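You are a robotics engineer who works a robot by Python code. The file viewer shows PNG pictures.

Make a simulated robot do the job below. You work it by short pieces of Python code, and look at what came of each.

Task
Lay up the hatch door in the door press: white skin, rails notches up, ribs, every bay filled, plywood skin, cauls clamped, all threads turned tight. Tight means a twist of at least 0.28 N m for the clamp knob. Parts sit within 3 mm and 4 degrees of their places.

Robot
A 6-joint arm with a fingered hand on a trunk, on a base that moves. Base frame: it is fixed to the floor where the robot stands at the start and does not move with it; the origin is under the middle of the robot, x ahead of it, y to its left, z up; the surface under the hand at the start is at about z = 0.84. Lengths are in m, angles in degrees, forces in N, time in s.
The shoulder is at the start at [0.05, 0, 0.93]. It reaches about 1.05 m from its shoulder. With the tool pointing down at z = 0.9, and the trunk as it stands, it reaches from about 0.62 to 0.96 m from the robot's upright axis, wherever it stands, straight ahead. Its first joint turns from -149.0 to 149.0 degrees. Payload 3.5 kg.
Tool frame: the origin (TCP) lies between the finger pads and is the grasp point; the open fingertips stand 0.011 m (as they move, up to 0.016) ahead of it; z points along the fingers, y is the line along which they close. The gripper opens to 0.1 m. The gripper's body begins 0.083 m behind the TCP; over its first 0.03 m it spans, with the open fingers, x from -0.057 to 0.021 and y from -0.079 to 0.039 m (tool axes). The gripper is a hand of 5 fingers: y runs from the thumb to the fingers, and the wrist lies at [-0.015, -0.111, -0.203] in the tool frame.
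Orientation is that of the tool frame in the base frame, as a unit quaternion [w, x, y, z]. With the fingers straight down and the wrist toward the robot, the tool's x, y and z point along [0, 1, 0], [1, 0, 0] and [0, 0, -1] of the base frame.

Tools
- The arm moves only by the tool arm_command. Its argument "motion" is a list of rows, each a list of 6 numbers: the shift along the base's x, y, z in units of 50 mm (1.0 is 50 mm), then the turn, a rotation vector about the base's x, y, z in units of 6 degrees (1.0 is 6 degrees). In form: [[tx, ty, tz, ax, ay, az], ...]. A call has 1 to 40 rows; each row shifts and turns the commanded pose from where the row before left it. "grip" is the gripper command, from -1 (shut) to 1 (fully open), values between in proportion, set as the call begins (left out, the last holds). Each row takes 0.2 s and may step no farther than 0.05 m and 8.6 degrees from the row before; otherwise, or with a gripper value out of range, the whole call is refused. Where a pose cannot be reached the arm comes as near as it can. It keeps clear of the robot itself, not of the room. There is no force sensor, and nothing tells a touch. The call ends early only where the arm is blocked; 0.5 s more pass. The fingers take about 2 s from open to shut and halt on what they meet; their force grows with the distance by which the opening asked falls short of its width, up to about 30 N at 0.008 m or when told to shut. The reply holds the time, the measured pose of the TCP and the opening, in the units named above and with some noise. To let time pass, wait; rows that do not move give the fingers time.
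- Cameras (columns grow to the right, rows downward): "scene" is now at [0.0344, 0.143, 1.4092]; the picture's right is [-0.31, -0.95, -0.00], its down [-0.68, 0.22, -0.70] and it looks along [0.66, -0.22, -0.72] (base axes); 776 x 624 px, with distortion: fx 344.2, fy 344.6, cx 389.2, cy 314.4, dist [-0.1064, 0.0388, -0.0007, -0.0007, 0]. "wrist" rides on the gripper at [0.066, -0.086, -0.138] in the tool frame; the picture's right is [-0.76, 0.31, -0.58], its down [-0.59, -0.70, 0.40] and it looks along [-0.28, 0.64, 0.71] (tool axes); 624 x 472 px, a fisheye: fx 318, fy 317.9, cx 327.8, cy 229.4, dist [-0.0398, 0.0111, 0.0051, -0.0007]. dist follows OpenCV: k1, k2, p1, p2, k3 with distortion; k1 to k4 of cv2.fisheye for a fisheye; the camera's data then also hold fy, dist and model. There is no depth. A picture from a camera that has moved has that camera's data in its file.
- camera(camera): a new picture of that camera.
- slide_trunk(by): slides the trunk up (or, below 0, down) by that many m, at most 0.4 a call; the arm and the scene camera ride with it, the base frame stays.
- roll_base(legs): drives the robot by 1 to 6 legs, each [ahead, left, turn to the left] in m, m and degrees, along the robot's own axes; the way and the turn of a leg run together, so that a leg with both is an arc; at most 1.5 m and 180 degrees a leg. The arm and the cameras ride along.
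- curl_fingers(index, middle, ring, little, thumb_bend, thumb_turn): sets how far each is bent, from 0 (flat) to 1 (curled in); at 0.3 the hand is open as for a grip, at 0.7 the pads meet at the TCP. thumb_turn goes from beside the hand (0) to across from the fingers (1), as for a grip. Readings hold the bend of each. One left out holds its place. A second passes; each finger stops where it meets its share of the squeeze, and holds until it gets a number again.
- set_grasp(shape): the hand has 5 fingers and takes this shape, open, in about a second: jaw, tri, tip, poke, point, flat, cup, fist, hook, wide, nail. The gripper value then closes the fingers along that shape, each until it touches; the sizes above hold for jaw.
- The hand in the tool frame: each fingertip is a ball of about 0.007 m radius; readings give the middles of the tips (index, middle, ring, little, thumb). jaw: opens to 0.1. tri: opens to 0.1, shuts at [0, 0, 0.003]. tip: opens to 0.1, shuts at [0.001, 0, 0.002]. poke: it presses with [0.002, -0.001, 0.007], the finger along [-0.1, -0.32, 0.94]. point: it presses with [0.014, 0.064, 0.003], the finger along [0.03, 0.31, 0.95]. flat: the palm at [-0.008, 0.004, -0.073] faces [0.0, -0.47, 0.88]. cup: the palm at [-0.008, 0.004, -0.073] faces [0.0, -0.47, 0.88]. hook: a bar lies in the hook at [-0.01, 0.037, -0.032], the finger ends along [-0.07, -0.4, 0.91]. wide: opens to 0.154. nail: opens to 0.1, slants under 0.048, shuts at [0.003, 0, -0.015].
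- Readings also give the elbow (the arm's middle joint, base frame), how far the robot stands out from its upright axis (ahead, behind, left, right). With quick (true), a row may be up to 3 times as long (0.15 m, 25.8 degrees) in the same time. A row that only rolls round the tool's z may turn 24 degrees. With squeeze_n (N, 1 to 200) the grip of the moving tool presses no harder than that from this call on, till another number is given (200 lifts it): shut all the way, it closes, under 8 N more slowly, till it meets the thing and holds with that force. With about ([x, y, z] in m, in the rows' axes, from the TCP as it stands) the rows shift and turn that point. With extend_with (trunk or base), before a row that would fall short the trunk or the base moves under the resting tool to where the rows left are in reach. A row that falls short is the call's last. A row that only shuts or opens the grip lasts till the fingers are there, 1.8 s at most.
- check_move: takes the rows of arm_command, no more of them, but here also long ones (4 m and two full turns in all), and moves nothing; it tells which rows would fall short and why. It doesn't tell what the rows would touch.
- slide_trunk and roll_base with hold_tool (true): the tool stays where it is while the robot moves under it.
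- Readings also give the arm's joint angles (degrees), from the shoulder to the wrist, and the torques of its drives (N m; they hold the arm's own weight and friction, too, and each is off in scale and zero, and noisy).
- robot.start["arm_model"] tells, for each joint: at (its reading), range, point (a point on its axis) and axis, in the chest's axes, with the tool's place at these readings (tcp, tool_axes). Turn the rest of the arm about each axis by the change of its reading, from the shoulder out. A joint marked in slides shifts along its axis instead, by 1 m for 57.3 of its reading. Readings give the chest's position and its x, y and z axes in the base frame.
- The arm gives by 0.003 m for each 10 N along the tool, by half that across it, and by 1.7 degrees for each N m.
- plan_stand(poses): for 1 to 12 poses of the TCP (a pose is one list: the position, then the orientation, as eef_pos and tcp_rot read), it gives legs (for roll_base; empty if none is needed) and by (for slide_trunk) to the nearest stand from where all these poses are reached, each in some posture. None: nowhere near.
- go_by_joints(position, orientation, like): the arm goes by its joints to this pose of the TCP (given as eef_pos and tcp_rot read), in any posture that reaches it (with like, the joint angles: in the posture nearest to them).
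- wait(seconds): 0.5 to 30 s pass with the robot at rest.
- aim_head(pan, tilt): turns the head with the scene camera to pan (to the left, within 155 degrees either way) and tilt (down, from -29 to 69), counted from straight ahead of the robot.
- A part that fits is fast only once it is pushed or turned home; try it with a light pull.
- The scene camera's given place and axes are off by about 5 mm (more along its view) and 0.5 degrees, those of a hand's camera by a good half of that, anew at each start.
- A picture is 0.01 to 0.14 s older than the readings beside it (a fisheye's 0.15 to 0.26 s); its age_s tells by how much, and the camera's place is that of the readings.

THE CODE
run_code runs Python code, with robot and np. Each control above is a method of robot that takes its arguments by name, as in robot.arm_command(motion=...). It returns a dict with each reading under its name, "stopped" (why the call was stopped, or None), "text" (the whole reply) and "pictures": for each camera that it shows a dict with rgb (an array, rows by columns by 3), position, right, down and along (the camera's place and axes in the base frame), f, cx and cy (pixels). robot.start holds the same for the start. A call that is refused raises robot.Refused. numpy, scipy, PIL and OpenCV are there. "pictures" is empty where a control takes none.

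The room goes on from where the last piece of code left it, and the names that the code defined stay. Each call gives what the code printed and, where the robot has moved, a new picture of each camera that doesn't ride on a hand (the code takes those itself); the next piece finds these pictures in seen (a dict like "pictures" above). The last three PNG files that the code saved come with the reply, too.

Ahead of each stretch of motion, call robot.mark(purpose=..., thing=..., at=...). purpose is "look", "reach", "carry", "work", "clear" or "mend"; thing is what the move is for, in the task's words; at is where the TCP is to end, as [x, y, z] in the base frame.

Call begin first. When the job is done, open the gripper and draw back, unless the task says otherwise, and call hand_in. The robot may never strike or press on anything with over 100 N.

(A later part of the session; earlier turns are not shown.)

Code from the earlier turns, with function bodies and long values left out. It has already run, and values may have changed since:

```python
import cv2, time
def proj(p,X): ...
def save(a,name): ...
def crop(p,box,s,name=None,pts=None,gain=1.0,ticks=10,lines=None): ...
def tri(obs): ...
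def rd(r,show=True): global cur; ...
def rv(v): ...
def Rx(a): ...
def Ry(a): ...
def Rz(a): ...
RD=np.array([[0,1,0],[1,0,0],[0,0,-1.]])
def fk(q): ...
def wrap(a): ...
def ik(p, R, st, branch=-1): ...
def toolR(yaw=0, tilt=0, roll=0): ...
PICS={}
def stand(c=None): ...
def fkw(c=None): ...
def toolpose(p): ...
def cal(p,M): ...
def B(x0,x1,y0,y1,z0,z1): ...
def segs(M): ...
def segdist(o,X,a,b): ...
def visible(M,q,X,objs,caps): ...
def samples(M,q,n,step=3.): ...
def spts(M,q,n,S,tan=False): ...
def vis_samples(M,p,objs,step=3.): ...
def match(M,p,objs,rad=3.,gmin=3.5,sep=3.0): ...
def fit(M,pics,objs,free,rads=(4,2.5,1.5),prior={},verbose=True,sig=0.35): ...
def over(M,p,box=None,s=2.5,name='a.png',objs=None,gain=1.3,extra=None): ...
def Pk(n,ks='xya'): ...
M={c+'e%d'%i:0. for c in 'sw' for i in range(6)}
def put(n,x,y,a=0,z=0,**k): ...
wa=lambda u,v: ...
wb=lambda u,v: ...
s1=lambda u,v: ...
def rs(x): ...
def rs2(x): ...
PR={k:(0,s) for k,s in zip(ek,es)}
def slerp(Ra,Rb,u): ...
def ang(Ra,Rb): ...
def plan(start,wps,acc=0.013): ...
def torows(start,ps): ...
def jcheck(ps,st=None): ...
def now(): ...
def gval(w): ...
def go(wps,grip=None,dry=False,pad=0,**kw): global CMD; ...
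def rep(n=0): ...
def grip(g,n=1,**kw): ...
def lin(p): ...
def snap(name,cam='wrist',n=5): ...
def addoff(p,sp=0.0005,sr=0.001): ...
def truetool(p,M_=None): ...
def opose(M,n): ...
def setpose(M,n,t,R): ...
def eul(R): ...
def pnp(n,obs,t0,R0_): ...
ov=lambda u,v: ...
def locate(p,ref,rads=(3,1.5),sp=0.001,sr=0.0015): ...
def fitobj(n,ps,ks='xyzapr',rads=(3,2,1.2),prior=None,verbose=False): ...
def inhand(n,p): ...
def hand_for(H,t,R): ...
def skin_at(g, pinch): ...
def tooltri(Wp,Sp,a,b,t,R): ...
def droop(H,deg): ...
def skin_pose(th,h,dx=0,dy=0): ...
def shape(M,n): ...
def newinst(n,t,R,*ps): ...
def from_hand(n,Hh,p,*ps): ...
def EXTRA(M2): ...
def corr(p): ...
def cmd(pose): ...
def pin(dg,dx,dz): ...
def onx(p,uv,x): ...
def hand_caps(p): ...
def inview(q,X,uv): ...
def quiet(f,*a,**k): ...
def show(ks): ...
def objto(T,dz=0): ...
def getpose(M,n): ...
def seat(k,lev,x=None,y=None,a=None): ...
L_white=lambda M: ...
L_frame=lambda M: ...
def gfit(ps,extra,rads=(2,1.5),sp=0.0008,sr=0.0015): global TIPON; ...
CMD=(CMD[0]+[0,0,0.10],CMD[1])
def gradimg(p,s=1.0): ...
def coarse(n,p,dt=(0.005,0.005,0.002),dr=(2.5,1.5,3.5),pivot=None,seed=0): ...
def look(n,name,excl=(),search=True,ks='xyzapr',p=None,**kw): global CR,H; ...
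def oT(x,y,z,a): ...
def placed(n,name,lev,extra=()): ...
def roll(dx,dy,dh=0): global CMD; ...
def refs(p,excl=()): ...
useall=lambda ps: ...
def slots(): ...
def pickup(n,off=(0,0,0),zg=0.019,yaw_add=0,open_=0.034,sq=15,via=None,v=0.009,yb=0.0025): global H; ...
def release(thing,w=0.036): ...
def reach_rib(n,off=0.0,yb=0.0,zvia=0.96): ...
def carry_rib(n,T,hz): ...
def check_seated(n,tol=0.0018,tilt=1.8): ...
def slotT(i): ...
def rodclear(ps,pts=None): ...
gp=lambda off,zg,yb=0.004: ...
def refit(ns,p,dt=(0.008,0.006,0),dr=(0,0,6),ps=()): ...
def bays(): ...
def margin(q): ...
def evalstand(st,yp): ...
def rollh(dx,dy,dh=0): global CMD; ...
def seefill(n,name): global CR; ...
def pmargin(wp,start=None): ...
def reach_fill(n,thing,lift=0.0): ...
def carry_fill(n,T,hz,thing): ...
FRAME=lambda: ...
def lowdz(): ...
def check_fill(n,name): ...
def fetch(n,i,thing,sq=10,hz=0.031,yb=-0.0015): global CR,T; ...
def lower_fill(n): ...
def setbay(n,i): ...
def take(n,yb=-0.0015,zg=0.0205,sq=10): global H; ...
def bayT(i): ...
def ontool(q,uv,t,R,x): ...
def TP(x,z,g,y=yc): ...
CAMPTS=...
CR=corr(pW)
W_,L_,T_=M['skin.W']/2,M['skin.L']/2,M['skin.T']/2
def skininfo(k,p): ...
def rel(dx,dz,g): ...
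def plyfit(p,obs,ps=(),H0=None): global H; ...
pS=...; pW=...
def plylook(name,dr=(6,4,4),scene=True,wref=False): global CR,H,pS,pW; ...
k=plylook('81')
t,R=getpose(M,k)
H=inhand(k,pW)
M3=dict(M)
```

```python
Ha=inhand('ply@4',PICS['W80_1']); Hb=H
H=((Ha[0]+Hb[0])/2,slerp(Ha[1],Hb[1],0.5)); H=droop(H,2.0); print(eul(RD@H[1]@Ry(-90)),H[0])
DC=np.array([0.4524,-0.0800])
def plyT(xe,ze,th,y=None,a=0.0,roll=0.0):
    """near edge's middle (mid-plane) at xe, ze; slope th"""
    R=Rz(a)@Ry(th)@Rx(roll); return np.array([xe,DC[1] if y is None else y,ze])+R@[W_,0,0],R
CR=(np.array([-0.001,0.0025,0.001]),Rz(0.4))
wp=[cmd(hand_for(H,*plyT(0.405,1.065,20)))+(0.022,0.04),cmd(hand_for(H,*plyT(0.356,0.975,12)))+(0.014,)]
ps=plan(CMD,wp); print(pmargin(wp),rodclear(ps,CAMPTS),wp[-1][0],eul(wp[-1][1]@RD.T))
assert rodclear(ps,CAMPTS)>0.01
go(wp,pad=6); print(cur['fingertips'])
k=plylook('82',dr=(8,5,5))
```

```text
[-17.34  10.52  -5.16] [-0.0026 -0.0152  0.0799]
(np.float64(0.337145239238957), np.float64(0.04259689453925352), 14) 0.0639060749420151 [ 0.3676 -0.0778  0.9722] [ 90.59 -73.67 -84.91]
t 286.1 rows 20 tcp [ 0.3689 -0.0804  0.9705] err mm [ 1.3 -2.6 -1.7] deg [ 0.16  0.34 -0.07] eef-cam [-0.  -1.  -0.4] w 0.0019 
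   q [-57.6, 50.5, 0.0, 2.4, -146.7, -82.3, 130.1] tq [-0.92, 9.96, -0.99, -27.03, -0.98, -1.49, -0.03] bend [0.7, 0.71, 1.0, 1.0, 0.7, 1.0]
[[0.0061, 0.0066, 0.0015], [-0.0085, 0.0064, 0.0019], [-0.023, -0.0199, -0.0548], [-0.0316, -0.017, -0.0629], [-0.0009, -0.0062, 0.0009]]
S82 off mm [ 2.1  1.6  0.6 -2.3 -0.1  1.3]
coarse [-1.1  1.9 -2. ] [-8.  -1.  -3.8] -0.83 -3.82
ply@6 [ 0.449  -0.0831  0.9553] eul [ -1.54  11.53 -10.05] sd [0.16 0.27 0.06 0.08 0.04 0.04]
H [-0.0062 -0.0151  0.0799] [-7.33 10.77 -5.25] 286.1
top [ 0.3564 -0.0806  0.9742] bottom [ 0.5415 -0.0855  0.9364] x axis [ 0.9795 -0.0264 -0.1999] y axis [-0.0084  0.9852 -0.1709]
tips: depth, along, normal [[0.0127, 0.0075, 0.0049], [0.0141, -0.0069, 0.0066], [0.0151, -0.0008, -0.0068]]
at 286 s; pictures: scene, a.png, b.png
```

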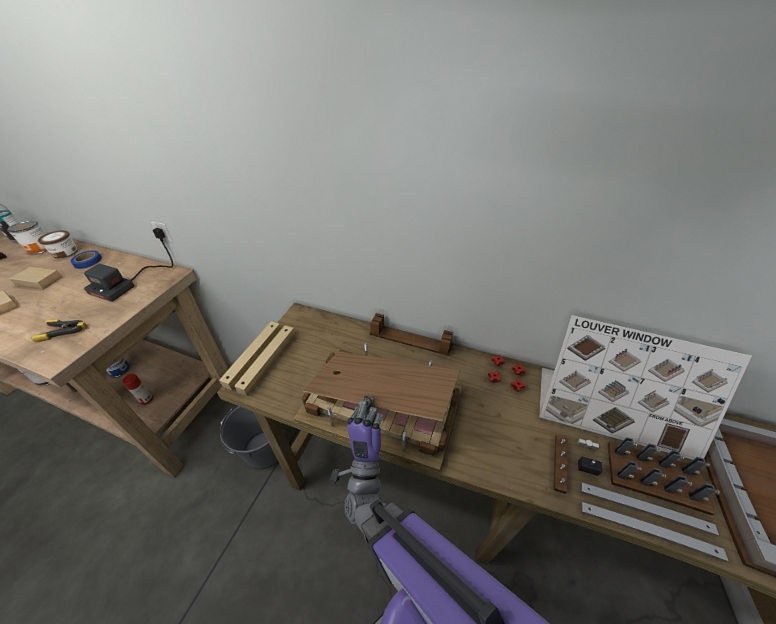

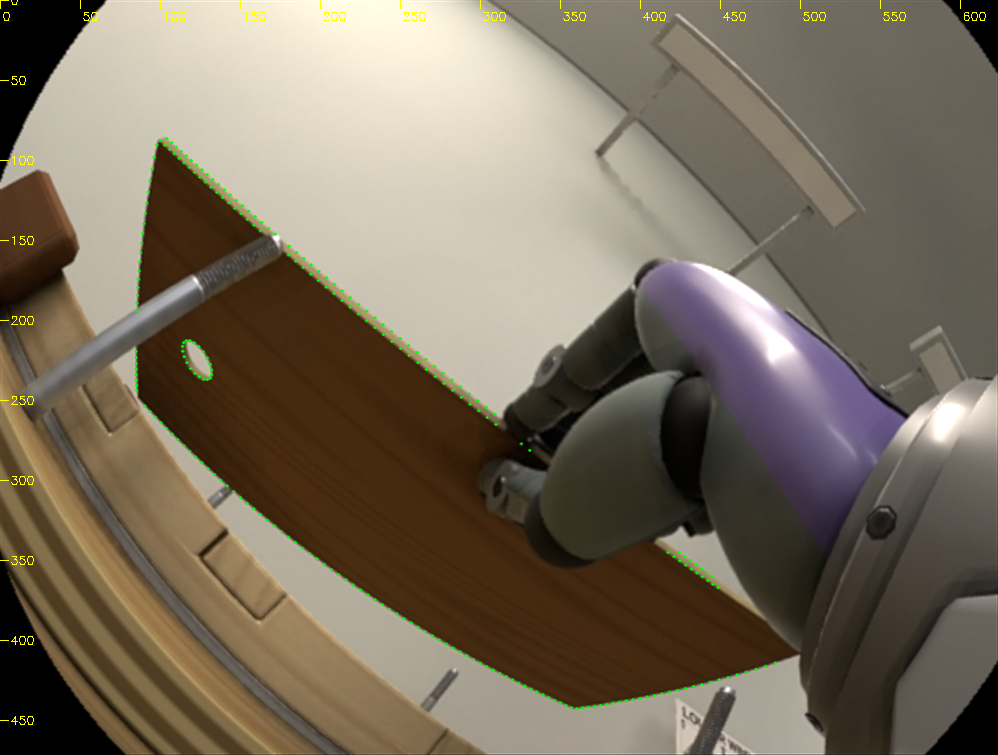

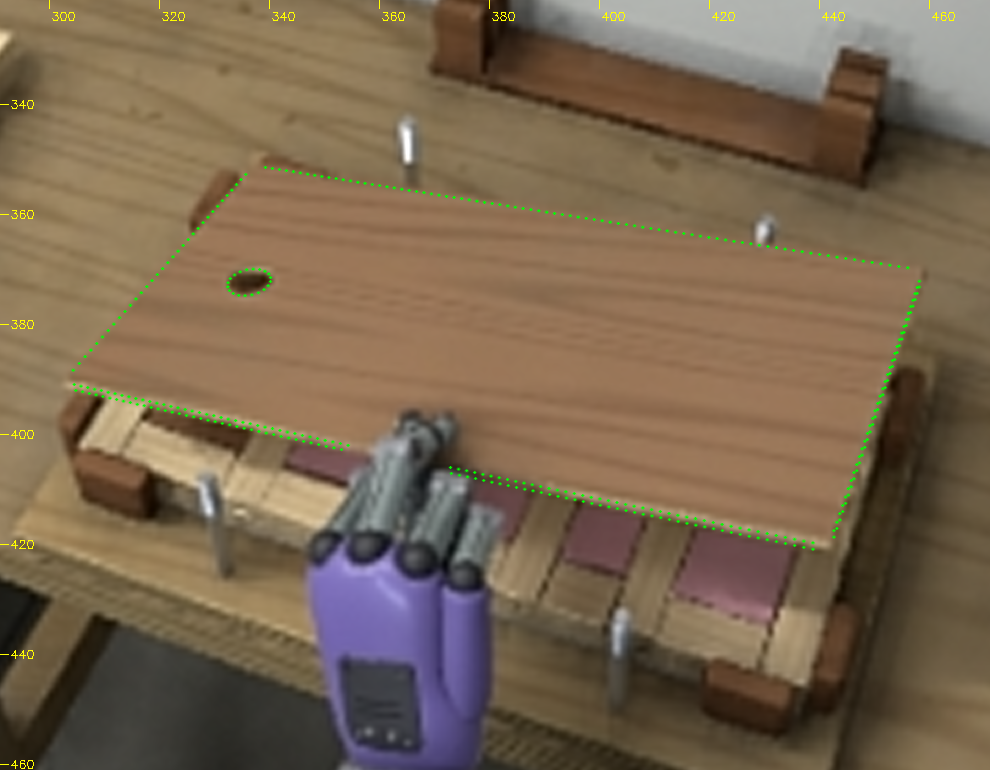

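```python
for i in range(3):
    r=rd(robot.wait(seconds=0.5),False); k=plylook('83_%d'%i,dr=(12,5,6))
```

```text
S83_0 off mm [ 2.2  1.4  0.4 -2.2 -0.1  1.5]
coarse [ 0.3  0.5 -0.2] [ 0.1 -0.3 -0.1] -4.8 -4.85
ply@7 [ 0.449  -0.0831  0.9553] eul [ -1.56  11.54 -10.18] sd [0.16 0.27 0.06 0.08 0.04 0.04]
H [-0.0063 -0.0151  0.0799] [-7.19 10.8  -5.24] 286.6
top [ 0.3565 -0.0806  0.9742] bottom [ 0.5416 -0.0856  0.9364] x axis [ 0.9794 -0.0267 -0.2001] y axis [-0.0086  0.9848 -0.1732]
tips: depth, along, normal [[0.0127, 0.0075, 0.0049], [0.0141, -0.0069, 0.0066], [0.0151, -0.0008, -0.0068]]
S83_1 off mm [ 2.2  1.5  0.4 -2.2 -0.1  1.5]
coarse [0.8 1.  0.4] [ 0.2 -0.2 -0.1] -4.83 -4.86
ply@8 [ 0.449  -0.083   0.9553] eul [ -1.57  11.54 -10.18] sd [0.16 0.27 0.06 0.08 0.04 0.04]
H [-0.0062 -0.0151  0.0799] [-7.2  10.8  -5.25] 287.1
top [ 0.3565 -0.0805  0.9742] bottom [ 0.5416 -0.0856  0.9364] x axis [ 0.9794 -0.0269 -0.2001] y axis [-0.0084  0.9849 -0.1731]
tips: depth, along, normal [[0.0127, 0.0075, 0.0049], [0.0141, -0.0069, 0.0066], [0.0151, -0.0009, -0.0068]]
S83_2 off mm [ 2.2  1.4  0.4 -2.1 -0.1  1.5]
coarse [ 0.3  0.6 -0.3] [ 0.2 -0.4 -0. ] -4.84 -4.88
ply@9 [ 0.449  -0.083   0.9553] eul [ -1.58  11.54 -10.18] sd [0.16 0.27 0.06 0.08 0.04 0.04]
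H [-0.0062 -0.0151  0.0799] [-7.2  10.8  -5.26] 287.6
top [ 0.3565 -0.0805  0.9742] bottom [ 0.5416 -0.0856  0.9364] x axis [ 0.9794 -0.0271 -0.2001] y axis [-0.0082  0.9849 -0.1732]
tips: depth, along, normal [[0.0127, 0.0075, 0.0049], [0.0141, -0.007, 0.0066], [0.0151, -0.0009, -0.0068]]
at 288 s; pictures: scene, a.png, b.png
```

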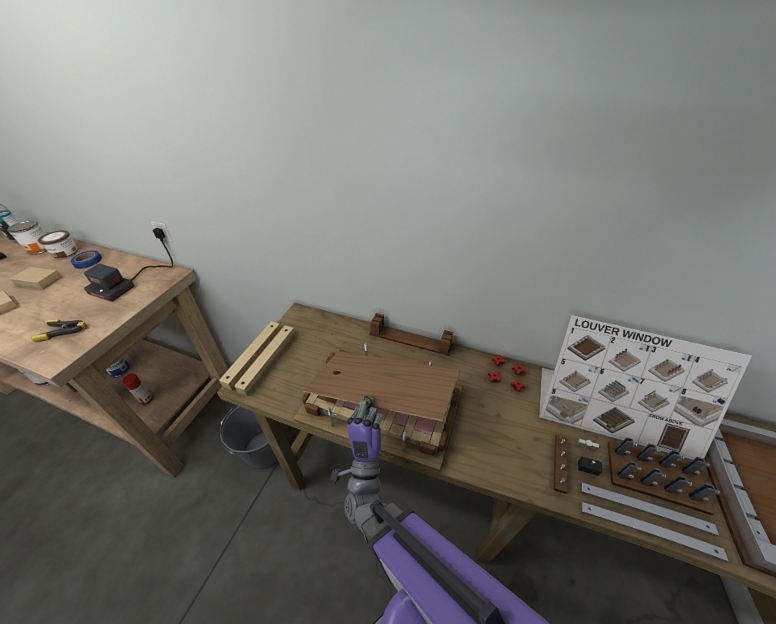

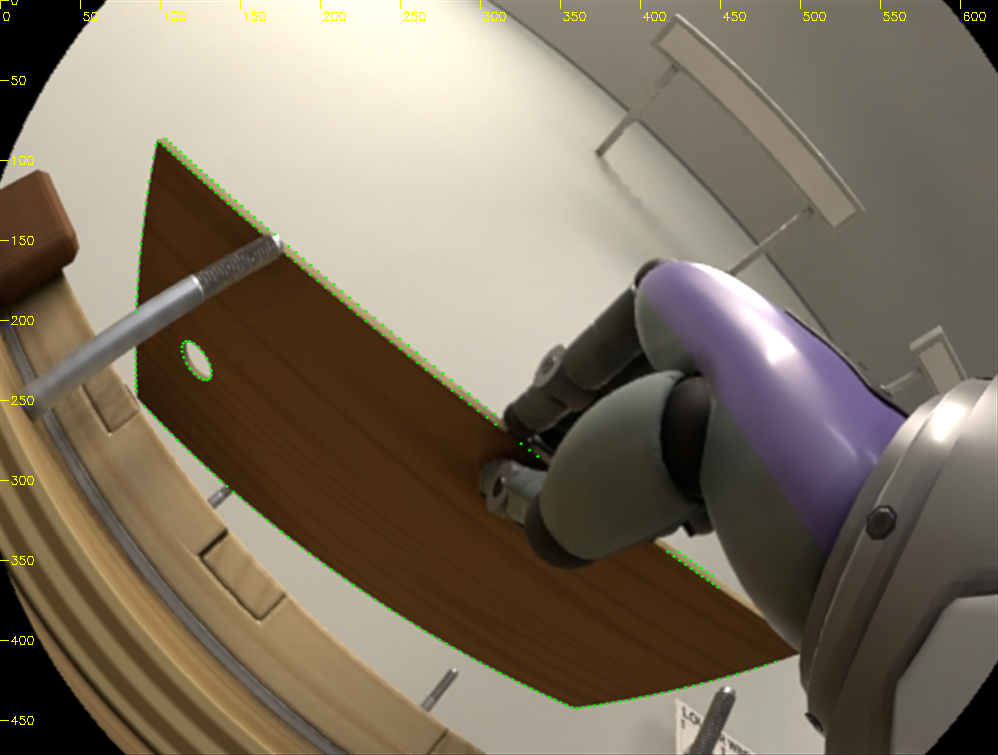

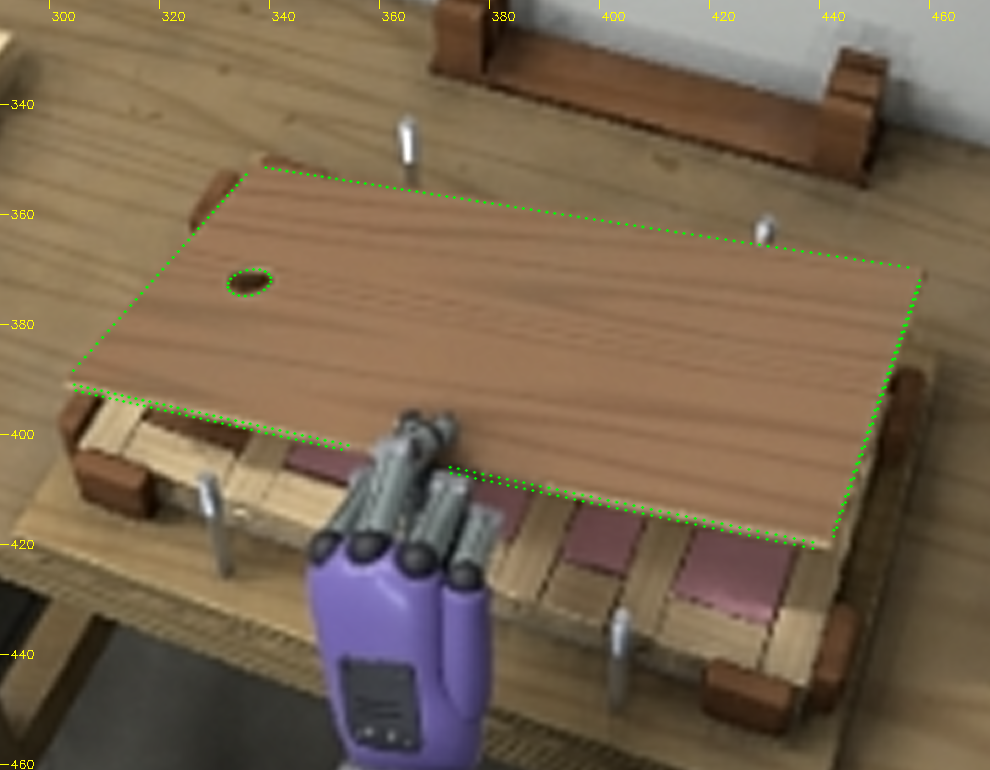

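```python
RT=[np.array([x,y,0.9417]) for x in (0.3344,0.5704) for y in (0.015,-0.185)]
def visible_views(X,names):
    out=[]
    for n in names:
        q=cal(PICS[n],M)
        if n+'_0' not in M: continue
        u=proj(q,np.array([X]))[0]; d=np.linalg.norm(X-q['position'])
        if 15<u[0]<q['rgb'].shape[1]-15 and 15<u[1]<q['rgb'].shape[0]-15 and (X-q['position'])@q['along']>0: out.append((d,n,u))
    return sorted(out,key=lambda a:a[0])
VIEWS={0:['W68','WfoamB_c','W44','W63','W60','W35','Wlock_a','W61'],1:['W53','W74','W54','W57','W60','W50','W63','W75'],2:['W68','Wlock_b','W75','W54','W57','W61','WfoamC_c','W79'],3:['W50','W60','W74','W53','W79','W54','W51','W73']}
rows=[]; BX={}
for i in range(4):
    ims=[]
    for n in VIEWS[i]:
        q=cal(PICS[n],M); u=proj(q,np.array([RT[i]]))[0]; c=u.round(); BX[i,n]=(c[0]-16,c[1]-16,c[0]+16,c[1]+16)
        ring=[RT[i]+[0.004*np.cos(a),0.004*np.sin(a),dz] for a in np.linspace(0,6.28,13)[:-1] for dz in (0,)]
        im=crop(q,BX[i,n],7,ticks=0); 
        for v in proj(q,np.array(ring)): cv2.circle(im,(int(round((v[0]-BX[i,n][0])*7)),int(round((v[1]-BX[i,n][1])*7))),1,(0,255,0),-1)
        cv2.putText(im,n,(3,12),0,0.4,(255,255,0),1); ims.append(im)
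    rows.append(np.hstack(ims))
save(np.vstack(rows),'a.png')
```

```text
at 288 s; pictures: a.png
```

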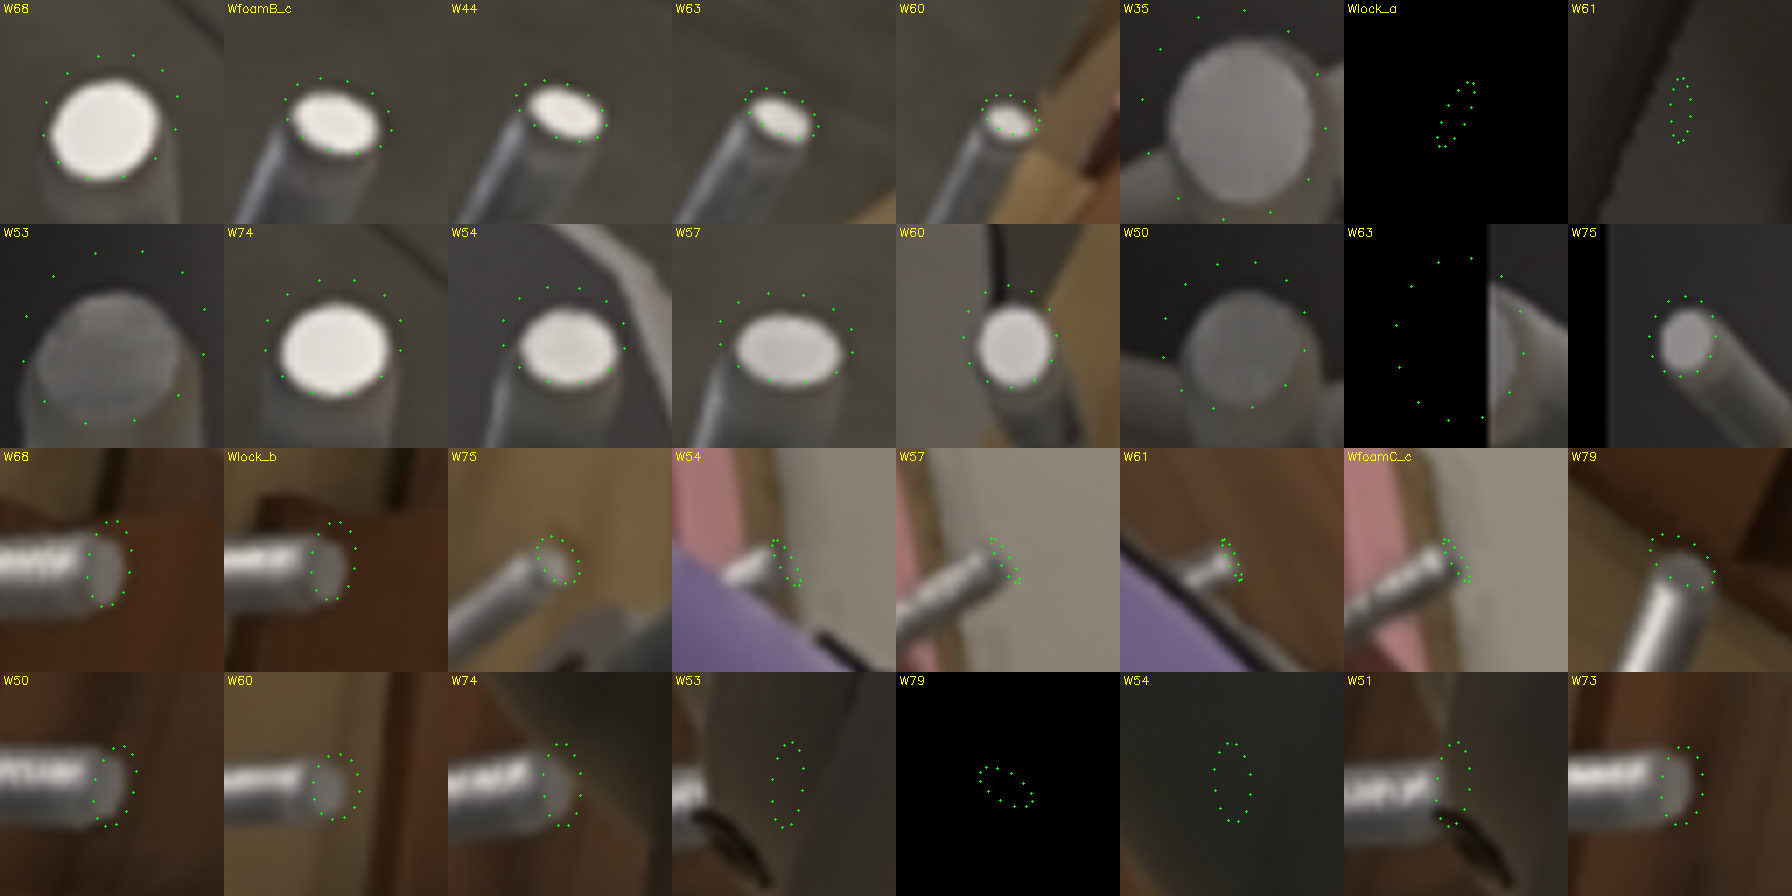

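```python
OBS={0:{'W68':(105,130),'WfoamB_c':(335,123),'W44':(566,112),'W63':(781,120),'W60':(1009,120),'W35':(1241,121)},
1:{'W53':(108,361),'W74':(335,350),'W54':(569,347),'W57':(788,350),'W60':(1014,346),'W50':(1243,347),'W75':(1686,340)},
2:{'W68':(106,570),'Wlock_b':(328,569),'W75':(552,567),'W57':(999,565),'W79':(1686,570)},
3:{'W50':(108,786),'W60':(328,790),'W74':(556,786),'W73':(1674,785)}}
RT2=[]
for i in range(4):
    ob=[]
    for n,(a,b) in OBS[i].items():
        j=VIEWS[i].index(n); ob.append((cal(PICS[n],M),(BX[i,n][0]+(a-224*j)/7,BX[i,n][1]+(b-224*i)/7)))
    X_,e=tri(ob); RT2.append(X_); print(i,X_.round(4),np.round(e,1).tolist())
print(np.linalg.norm(RT2[0]-RT2[2]),np.linalg.norm(RT2[1]-RT2[3]),np.mean(RT2,0))
```

```text
0 [0.3347 0.0148 0.9413] [[0.8, -0.6], [0.3, -0.0], [-0.9, 0.7], [-0.0, -0.2], [0.2, -0.2], [-0.6, 0.7]]
1 [ 0.335  -0.1853  0.9412] [[1.5, -0.9], [0.1, -0.1], [-0.5, -0.1], [-0.0, 0.0], [0.0, -0.3], [-0.7, 0.4], [0.1, 0.4]]
2 [0.5702 0.0142 0.941 ] [[-0.8, 0.3], [-0.4, -0.1], [0.2, -0.2], [0.4, 0.0], [0.0, -0.1]]
3 [ 0.569  -0.1854  0.9417] [[-0.1, 0.3], [0.0, -0.2], [-0.1, -0.1], [0.1, 0.2]]
0.23554388803746917 0.2340274407482046 [ 0.4522 -0.0854  0.9413]
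at 288 s; pictures: none, as the robot has not moved
```

```python
RODS=[np.array(v) for v in [(0.3347,0.0148),(0.3349,-0.1853),(0.5706,0.0143),(0.5703,-0.1854)]]
def plyjoint(k):
    """both cameras' offsets and the skin's pose together"""
    global H,CR
    ksS=addoff(pS,0.003,0.003); ksW=addoff(pW,0.001,0.002)
    use=[o for o in refs(pS,())]
    quiet(fit,M,[pS,pW],use,ksS+ksW+Pk(k,'xyzapr'),rads=(2,1.3,1.0),prior=PR)
    print('off',np.round([M[x]*1000 for x in ksS+ksW],1)); t,R=getpose(M,k); print(t,eul(R)); H=inhand(k,pW); CR=corr(pW)
    print('corners',[(t+R@[a*W_,b*L_,-T_]).round(4).tolist() for a in(1,-1) for b in (1,-1)]); print('CR',(CR[0]*1000).round(1),eul(CR[1]))
    over(M,pW,None,1.6,'a.png'); u=proj(cal(pS,M),np.array([t]))[0].round(); over(M,pS,(u[0]-90,u[1]-50,u[0]+90,u[1]+70),6,'b.png',[k])
plyjoint(k)
wp=[cmd(hand_for(H,*plyT(0.352,0.968,11.3)))+(0.014,0.01),cmd(hand_for(H,*plyT(0.348,0.943,11)))+(0.008,)]
ps=plan(CMD,wp); print(pmargin(wp),rodclear(ps,CAMPTS))
go(wp,pad=4); print(cur['fingertips'])
k=plylook('84',dr=(10,4,5)); plyjoint(k)
```

```text
off [ 2.5  1.1  0.2 -1.8  0.1  1.7  0.8 -0.7  0.  -0.5 -0.7  0.2]
[ 0.4498 -0.0835  0.9555] [ -1.6   11.51 -10.2 ]
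corners [[0.5405, 0.0961, 0.9028], [0.5434, -0.2689, 0.9671], [0.3554, 0.1012, 0.9405], [0.3583, -0.2637, 1.0048]]
CR [-2.   3.2  1.5] [ 0.06 -0.3  -0.13]
(np.float64(9.973076712019719), np.float64(0.043432815810653815), 7) 0.09367061471919215
t 290.3 rows 11 tcp [ 0.3606 -0.0779  0.9392] err mm [ 2.2 -1.6 -1.9] deg [ 0.25  0.35 -0.08] eef-cam [-0.  -1.1  1.2] w 0.0008 
   q [-60.1, 48.0, 0.0, 4.6, -141.5, -91.1, 137.4] tq [-1.5, 10.59, -0.47, -27.51, -0.9, -1.29, -0.19] bend [0.7, 0.71, 1.0, 1.0, 0.7, 1.0]
[[0.0088, 0.0075, 0.0017], [-0.0095, 0.0061, 0.0024], [-0.023, -0.0199, -0.0548], [-0.0316, -0.017, -0.0629], [-0.0023, -0.0063, 0.0011]]
S84 off mm [ 2.2  0.6  0.9 -1.9 -0.1  2. ]
coarse [1.  0.9 0.5] [-3.8  0.6 -3.7] -1.08 -4.49
ply@10 [ 0.4412 -0.0833  0.9228] eul [-3.44 12.66 -4.81] sd [0.37 0.66 0.19 0.19 0.21 0.13]
H [-0.0109 -0.0173  0.0798] [-3.13 13.02 -7.73] 290.3
top [ 0.3492 -0.0778  0.9435] bottom [ 0.5332 -0.0889  0.9021] x axis [ 0.9739 -0.0585 -0.2192] y axis [ 0.0414  0.9958 -0.0819]
tips: depth, along, normal [[0.011, 0.0098, 0.0055], [0.0142, -0.0082, 0.0053], [0.0149, -0.0016, -0.0074]]
off [ 3.4  2.2 -2.1 -1.3 -0.1  1.8  0.3  0.3  0.8 -0.  -0.4 -2.1]
[ 0.4407 -0.0846  0.9237] [-3.39 12.42 -4.96]
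corners [[0.5399, 0.0943, 0.886], [0.525, -0.2746, 0.9173], [0.3557, 0.1052, 0.9267], [0.3408, -0.2637, 0.958]]
CR [-2.4  1.6  1. ] [ 0.2  -0.32 -0.25]
at 290 s; pictures: scene, a.png, b.png
```

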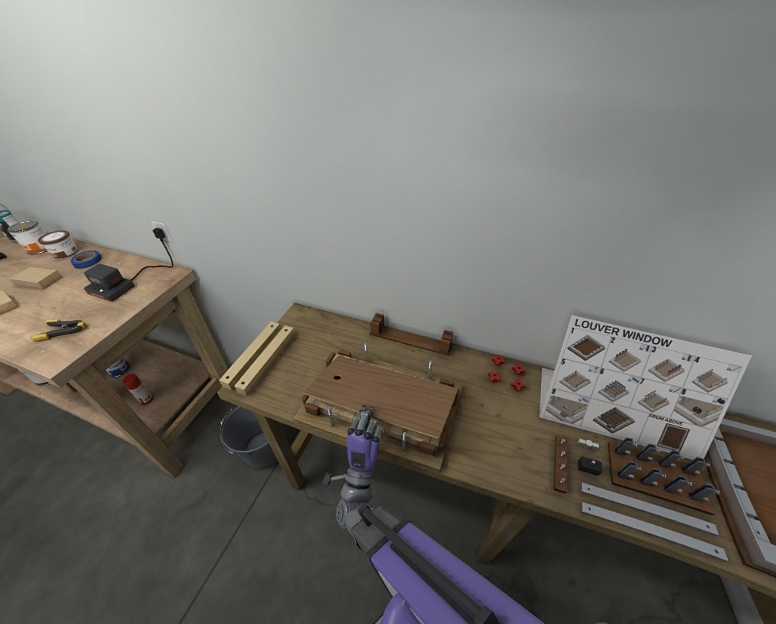

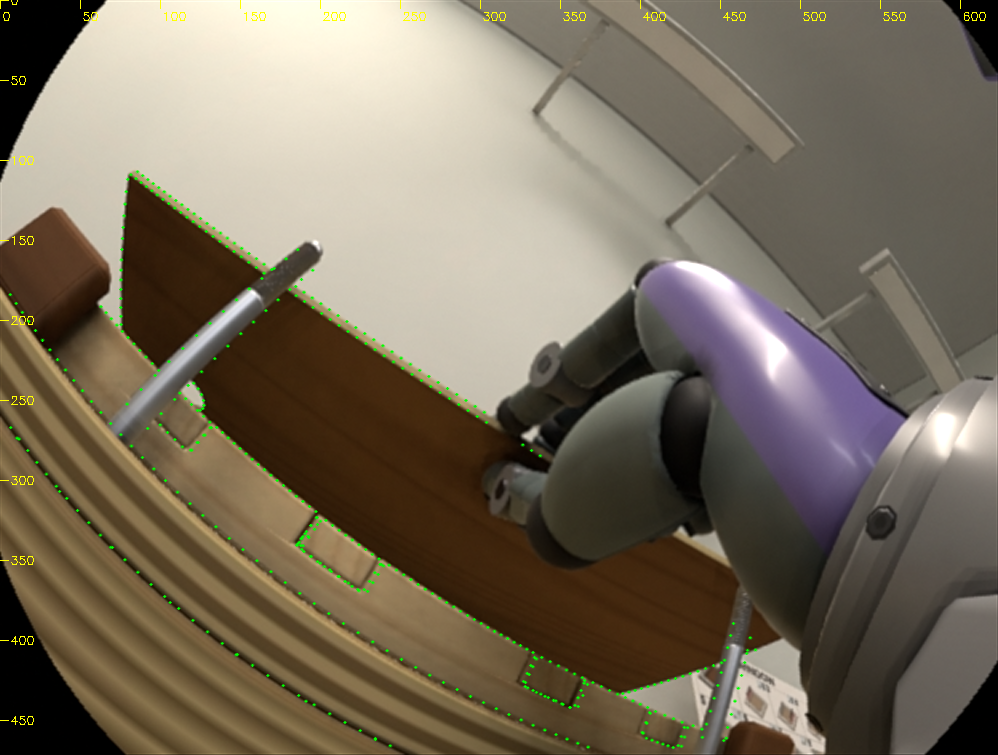

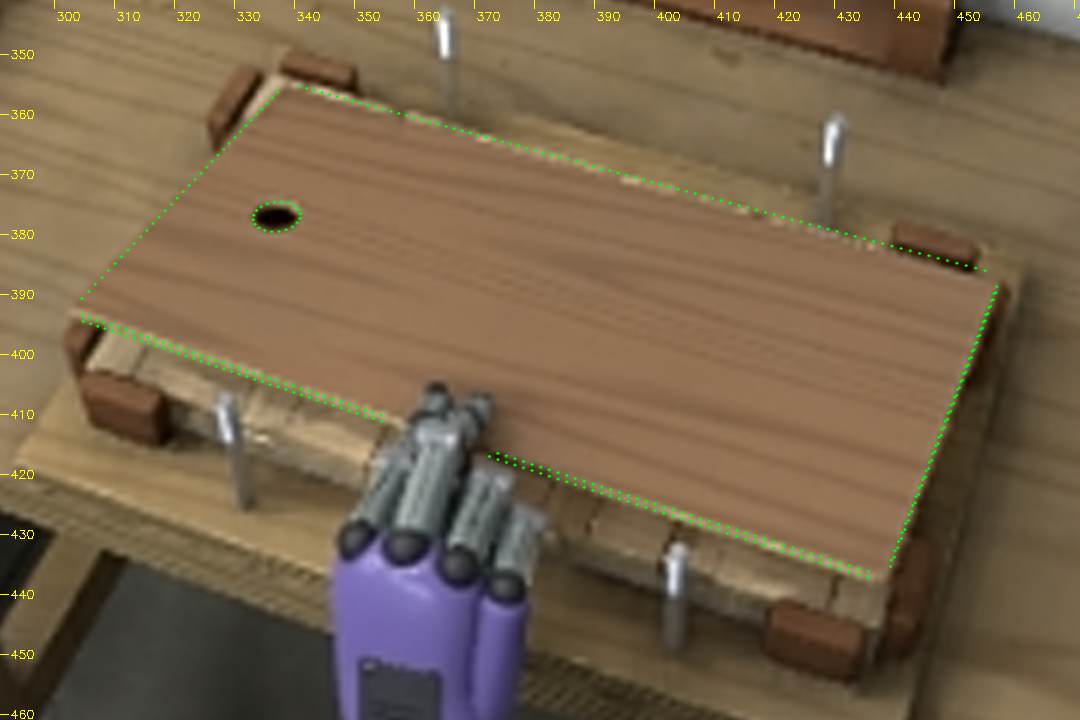

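```python
wp=[cmd(hand_for(H,*plyT(0.349,0.939,12,roll=-2.5)))+(0.008,0.005),cmd(hand_for(H,*plyT(0.348,0.930,11.3,roll=-0.9)))+(0.006,)]
print(pmargin(wp)); go(wp,pad=3); print(cur['fingertips'])
k=plylook('85',dr=(5,4,4)); plyjoint(k)
```

```text
(np.float64(8.484422303064875), np.float64(0.04835406048940309), 4)
t 291.7 rows 7 tcp [ 0.3593 -0.0792  0.927 ] err mm [ 1.5 -2.8 -0.4] deg [ 0.09  0.24 -0.44] eef-cam [-0.6 -0.3 -0.3] w 0.0049 
   q [-59.7, 46.5, 0.0, 5.5, -142.7, -93.8, 142.8] tq [-1.25, 10.31, -0.2, -27.9, -0.81, -1.17, -0.1] bend [0.71, 0.71, 1.0, 1.0, 0.7, 1.0]
[[0.0088, 0.0075, 0.0017], [-0.0104, 0.0072, 0.0033], [-0.023, -0.0199, -0.0548], [-0.0316, -0.017, -0.0629], [-0.0019, -0.0054, 0.001]]
S85 off mm [ 2.   0.4 -0.  -1.1 -0.   1.4]
coarse [-0.7 -0.9 -0. ] [ 0.8 -0.3  0.2] -3.21 -4.69
ply@11 [ 0.4417 -0.074   0.9101] eul [-1.3  14.43  1.24] sd [0.69 1.99 0.4  0.48 0.59 0.37]
H [-0.0045 -0.0193  0.082 ] [-5.98 15.62 -9.31] 291.7
top [ 0.3502 -0.072   0.9336] bottom [ 0.5332 -0.0761  0.8866] x axis [ 0.9682 -0.022  -0.2492] y axis [0.0282 0.9994 0.021 ]
tips: depth, along, normal [[0.0089, 0.0022, 0.0028], [0.013, -0.0165, 0.0048], [0.0133, -0.0092, -0.0087]]
off [ 2.  -0.5 -0.3  0.2  0.5  0.8 -0.1 -0.3 -1.1  1.4  0.3  0.6]
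[ 0.4408 -0.0761  0.9096] [-0.97 13.41  1.05]
corners [[0.5362, 0.1076, 0.8893], [0.5284, -0.2628, 0.8826], [0.3524, 0.1108, 0.9331], [0.3446, -0.2597, 0.9265]]
CR [-1.4  3.1  1.6] [ 0.4  -0.26 -0.17]
at 292 s; pictures: scene, a.png, b.png
```

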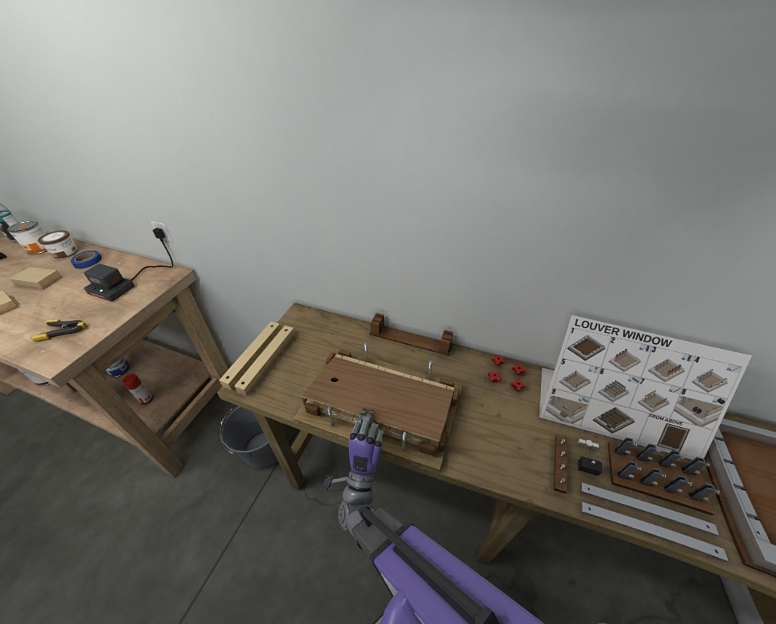

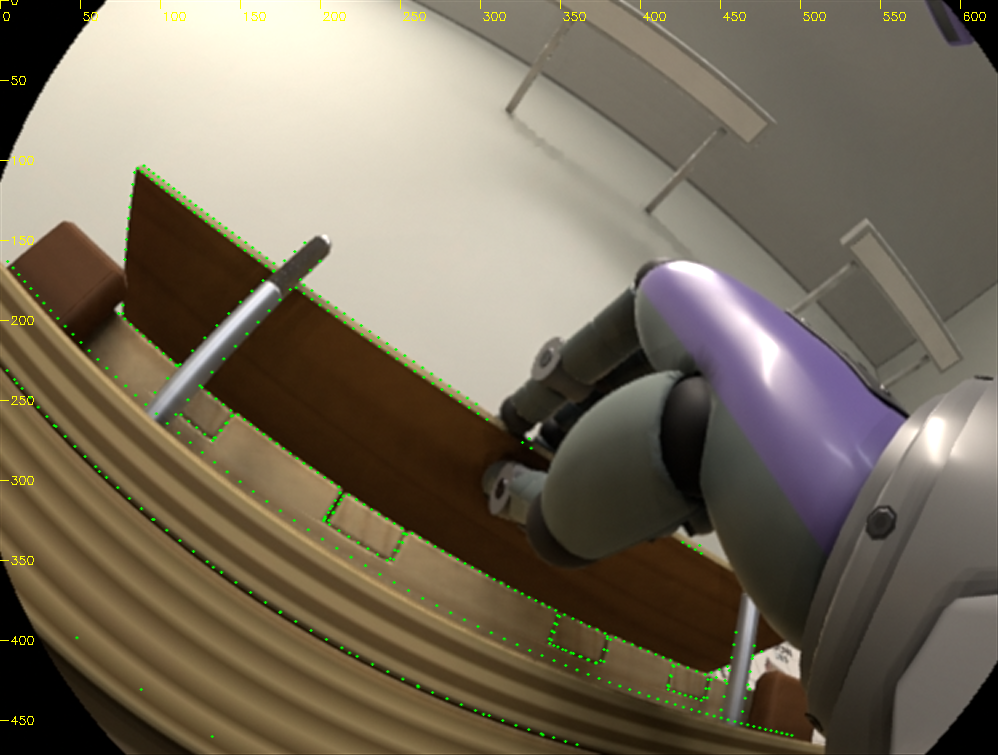

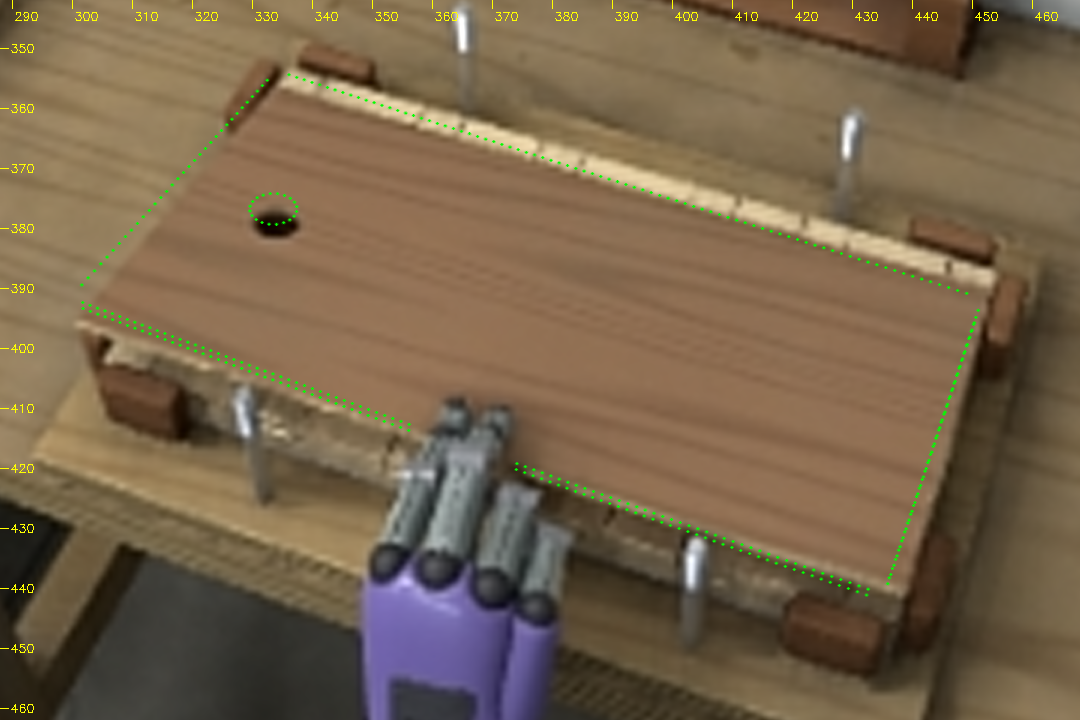

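```python
r=rd(robot.wait(seconds=0.5),False)
pW=snap('W86',n=4); pS=snap('S86','scene',10); locate(pS,refs(pS,('ply',)),sp=0.003,sr=0.003)
k=newinst('ply',*plyT(0.347,0.929,12.5),pW,pS)
ims=[crop(pS,b,16,gain=1.4,ticks=5) for b in [(322,345,352,375),(436,375,466,405),(290,380,320,410),(422,428,452,458)]]
save(np.vstack([np.hstack(ims[:2]),np.hstack(ims[2:])]),'c.png'); save(pW['rgb'],'w.png')
```

```text
S86 off mm [ 1.9 -0.4 -0.  -0.2  0.4  0.9]
at 292 s; pictures: scene, c.png, w.png
```

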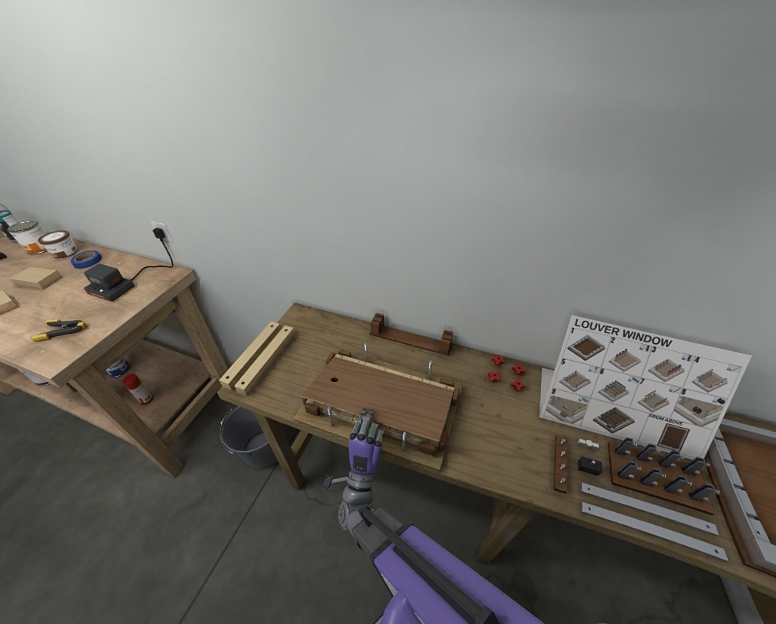

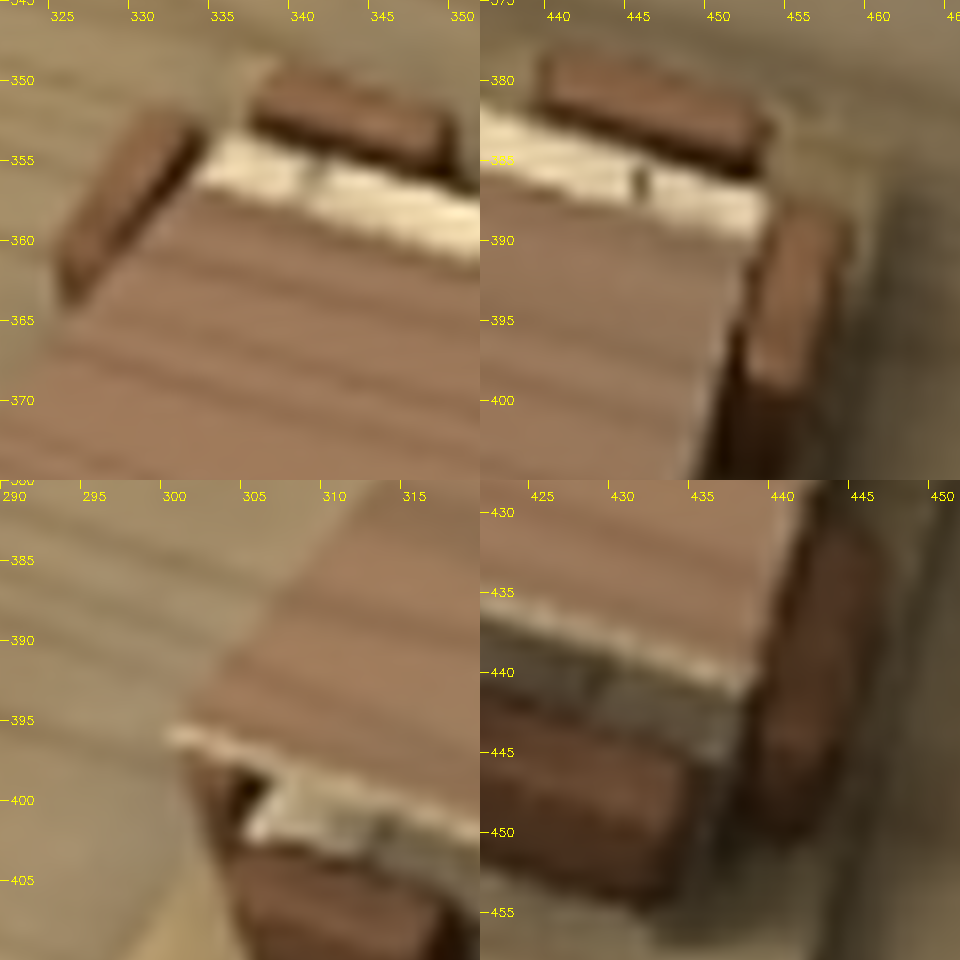

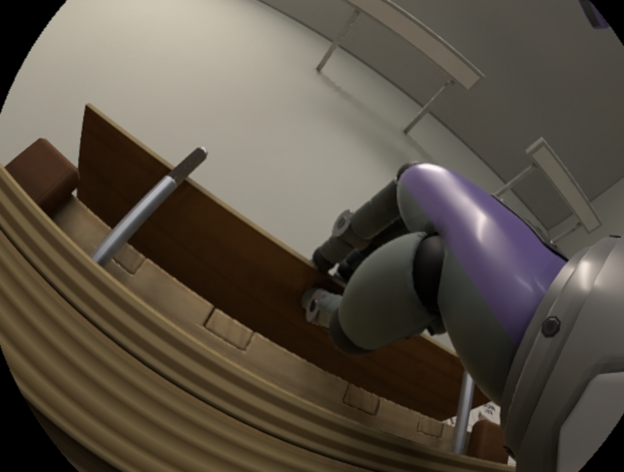

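```python
addoff(pW,0.001,0.002); locate(pW,refs(pW,('ply',)),sp=0.001,sr=0.002)
t,R=getpose(M,k)
pnp(k,[(pS,(W_,L_,T_),(333.7,356.7)),(pS,(W_,-L_,T_),(452.8,390.3)),(pS,(-W_,L_,T_),(300.3,395.3)),(pS,(-W_,-L_,T_),(438.8,440.3)),(pS,(0,M['skin.hy'],T_),(333.8,378.7)),(pW,(-W_,L_,-T_),(85.3,105.5))],t,R)
t,R=getpose(M,k); print(t,eul(R)); print('corners',[(t+R@[a*W_,b*L_,-T_]).round(4).tolist() for a in(1,-1) for b in (1,-1)])
plyjoint(k); skininfo(k,pW)
```

```text
W86 off mm [-0.  -0.2 -1.   0.9  0.7  0.1]
pnp [ 0.1 -0.5 -0.2  0.2  1.  -0.3  0.  -0.3  0.8  0.4 -0.3 -0.4]
[ 0.4414 -0.0806  0.9062] [ 0.76 13.57  0.6 ]
corners [[0.5308, 0.1059, 0.8842], [0.5348, -0.2647, 0.8804], [0.3471, 0.1034, 0.9285], [0.3511, -0.2671, 0.9248]]
off [ 2.2 -0.3 -0.7  0.   0.2  1.3  0.  -0.2 -1.   1.   0.6 -0.1]
[ 0.4403 -0.0807  0.9072] [ 1.01 12.35  0.83]
corners [[0.5295, 0.1062, 0.8879], [0.5349, -0.2642, 0.8826], [0.3449, 0.103, 0.9283], [0.3503, -0.2675, 0.923]]
CR [-1.5  3.1  1.5] [ 0.46 -0.28 -0.13]
top [ 0.348  -0.0823  0.9274] bottom [ 0.5326 -0.079   0.887 ] x axis [ 0.9767  0.0172 -0.2139] y axis [-0.0145  0.9998  0.0142]
tips: depth, along, normal [[0.0102, 0.0115, 0.0089], [0.0138, -0.007, 0.0095], [0.0133, 0.0004, -0.0036]]
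at 292 s; pictures: a.png, b.png
```

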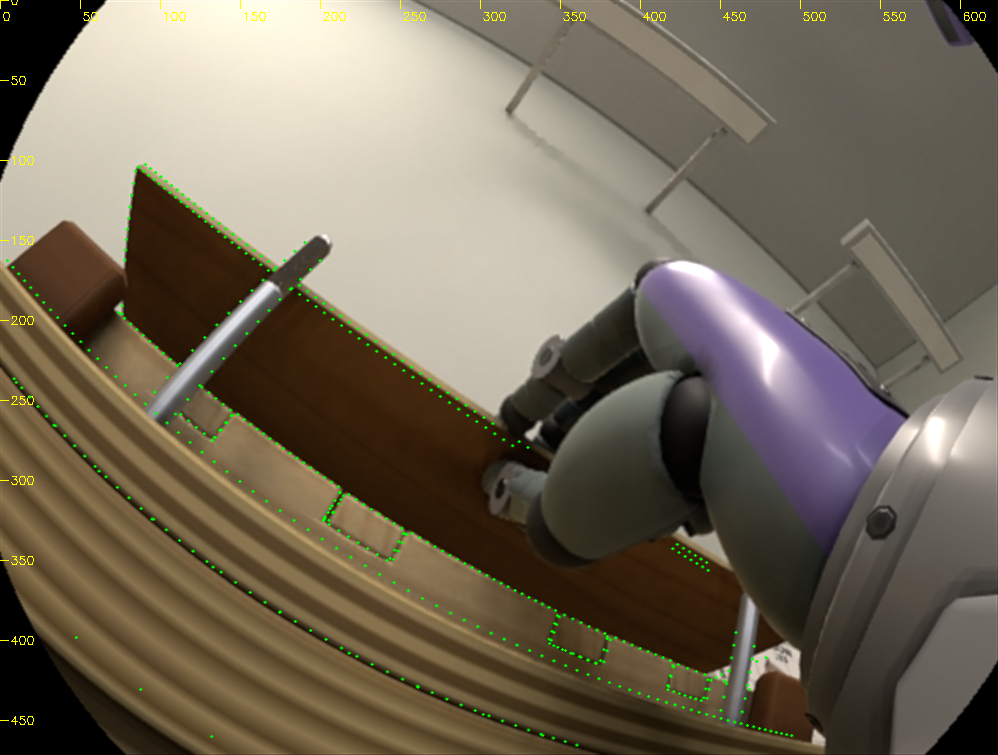

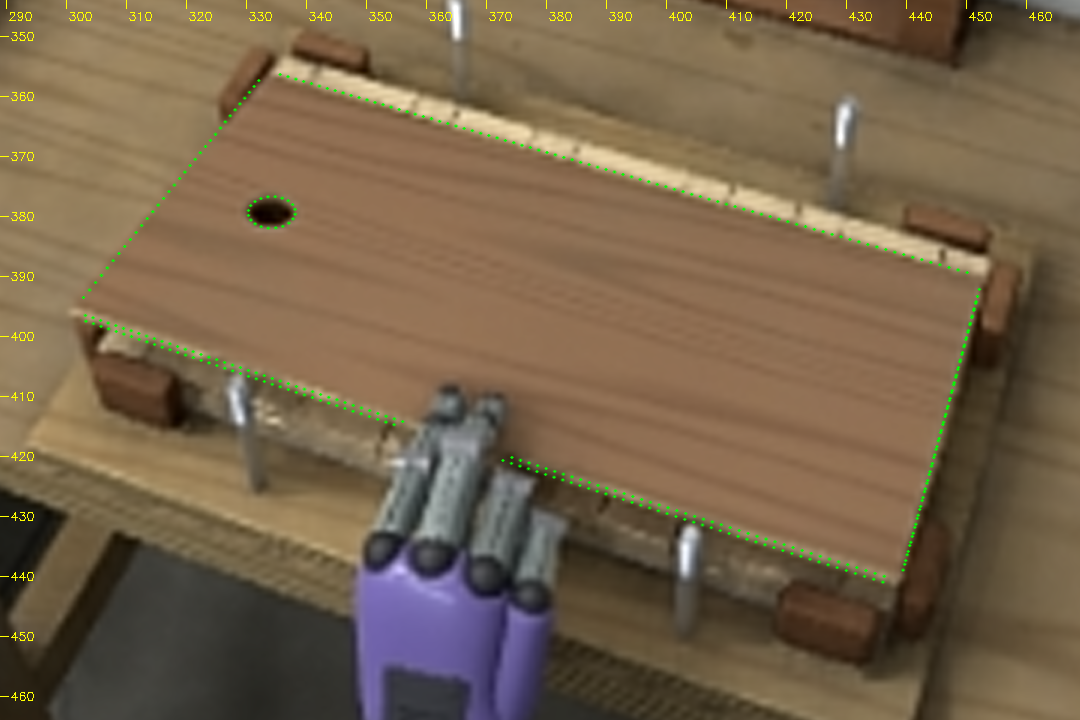

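```python
from scipy.optimize import least_squares
ZF=0.8851
def hinge(x):
    R=Rz(x[2])@Ry(x[3]); return np.array([x[0],x[1],ZF])-R@[W_,0,-T_],R
def fithinge(obs,x0,p=None):
    def f(x):
        t,R=hinge(x); r=[(proj(cal(q,M),np.array([t+R@np.array(X)]))[0]-uv) for q,X,uv in obs]
        r=list(np.ravel(r))
        if p is not None:
            tt,Rt=truetool(p); tips=(tt+np.array(p['st']['fingertips'])[[0,1,4]]@Rt.T-t)@R; r.append((tips[:2,2].mean()+tips[2,2]+0.001)/2*1000)
        return np.array(r)
    s=least_squares(f,x0,x_scale=[.001,.001,.3,.3]); print(s.x.round(4),s.fun.round(1)); return s.x
x=fithinge([(pS,(W_,L_,T_),(333.7,356.7)),(pS,(W_,-L_,T_),(452.8,390.3)),(pS,(-W_,L_,T_),(300.5,395.3)),(pS,(-W_,-L_,T_),(438.8,440.3)),(pS,(0,M['skin.hy'],T_),(333.8,378.9)),(pW,(-W_,L_,-T_),(85.3,105.5))],[0.533,-0.08,0.5,13],pW)
setpose(M,k,*hinge(x)); skininfo(k,pW); over(M,pW,None,1.6,'a.png',[k]); over(M,pS,(290,340,470,460),6,'b.png',[k])
```

```text
[ 0.5321 -0.0806  0.2873 13.3799] [ 0.5 -0.7  0.4 -0.1  0.7 -0.5 -0.  -0.4  0.9 -0.  -0.2 -0.6  0.3]
top [ 0.3487 -0.0815  0.9306] bottom [ 0.5325 -0.0806  0.8868] x axis [ 0.9728  0.0049 -0.2314] y axis [-0.005  1.     0.   ]
tips: depth, along, normal [[0.01, 0.0108, 0.0059], [0.0139, -0.0077, 0.0064], [0.0134, -0.0001, -0.0066]]
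at 292 s; pictures: a.png, b.png
```

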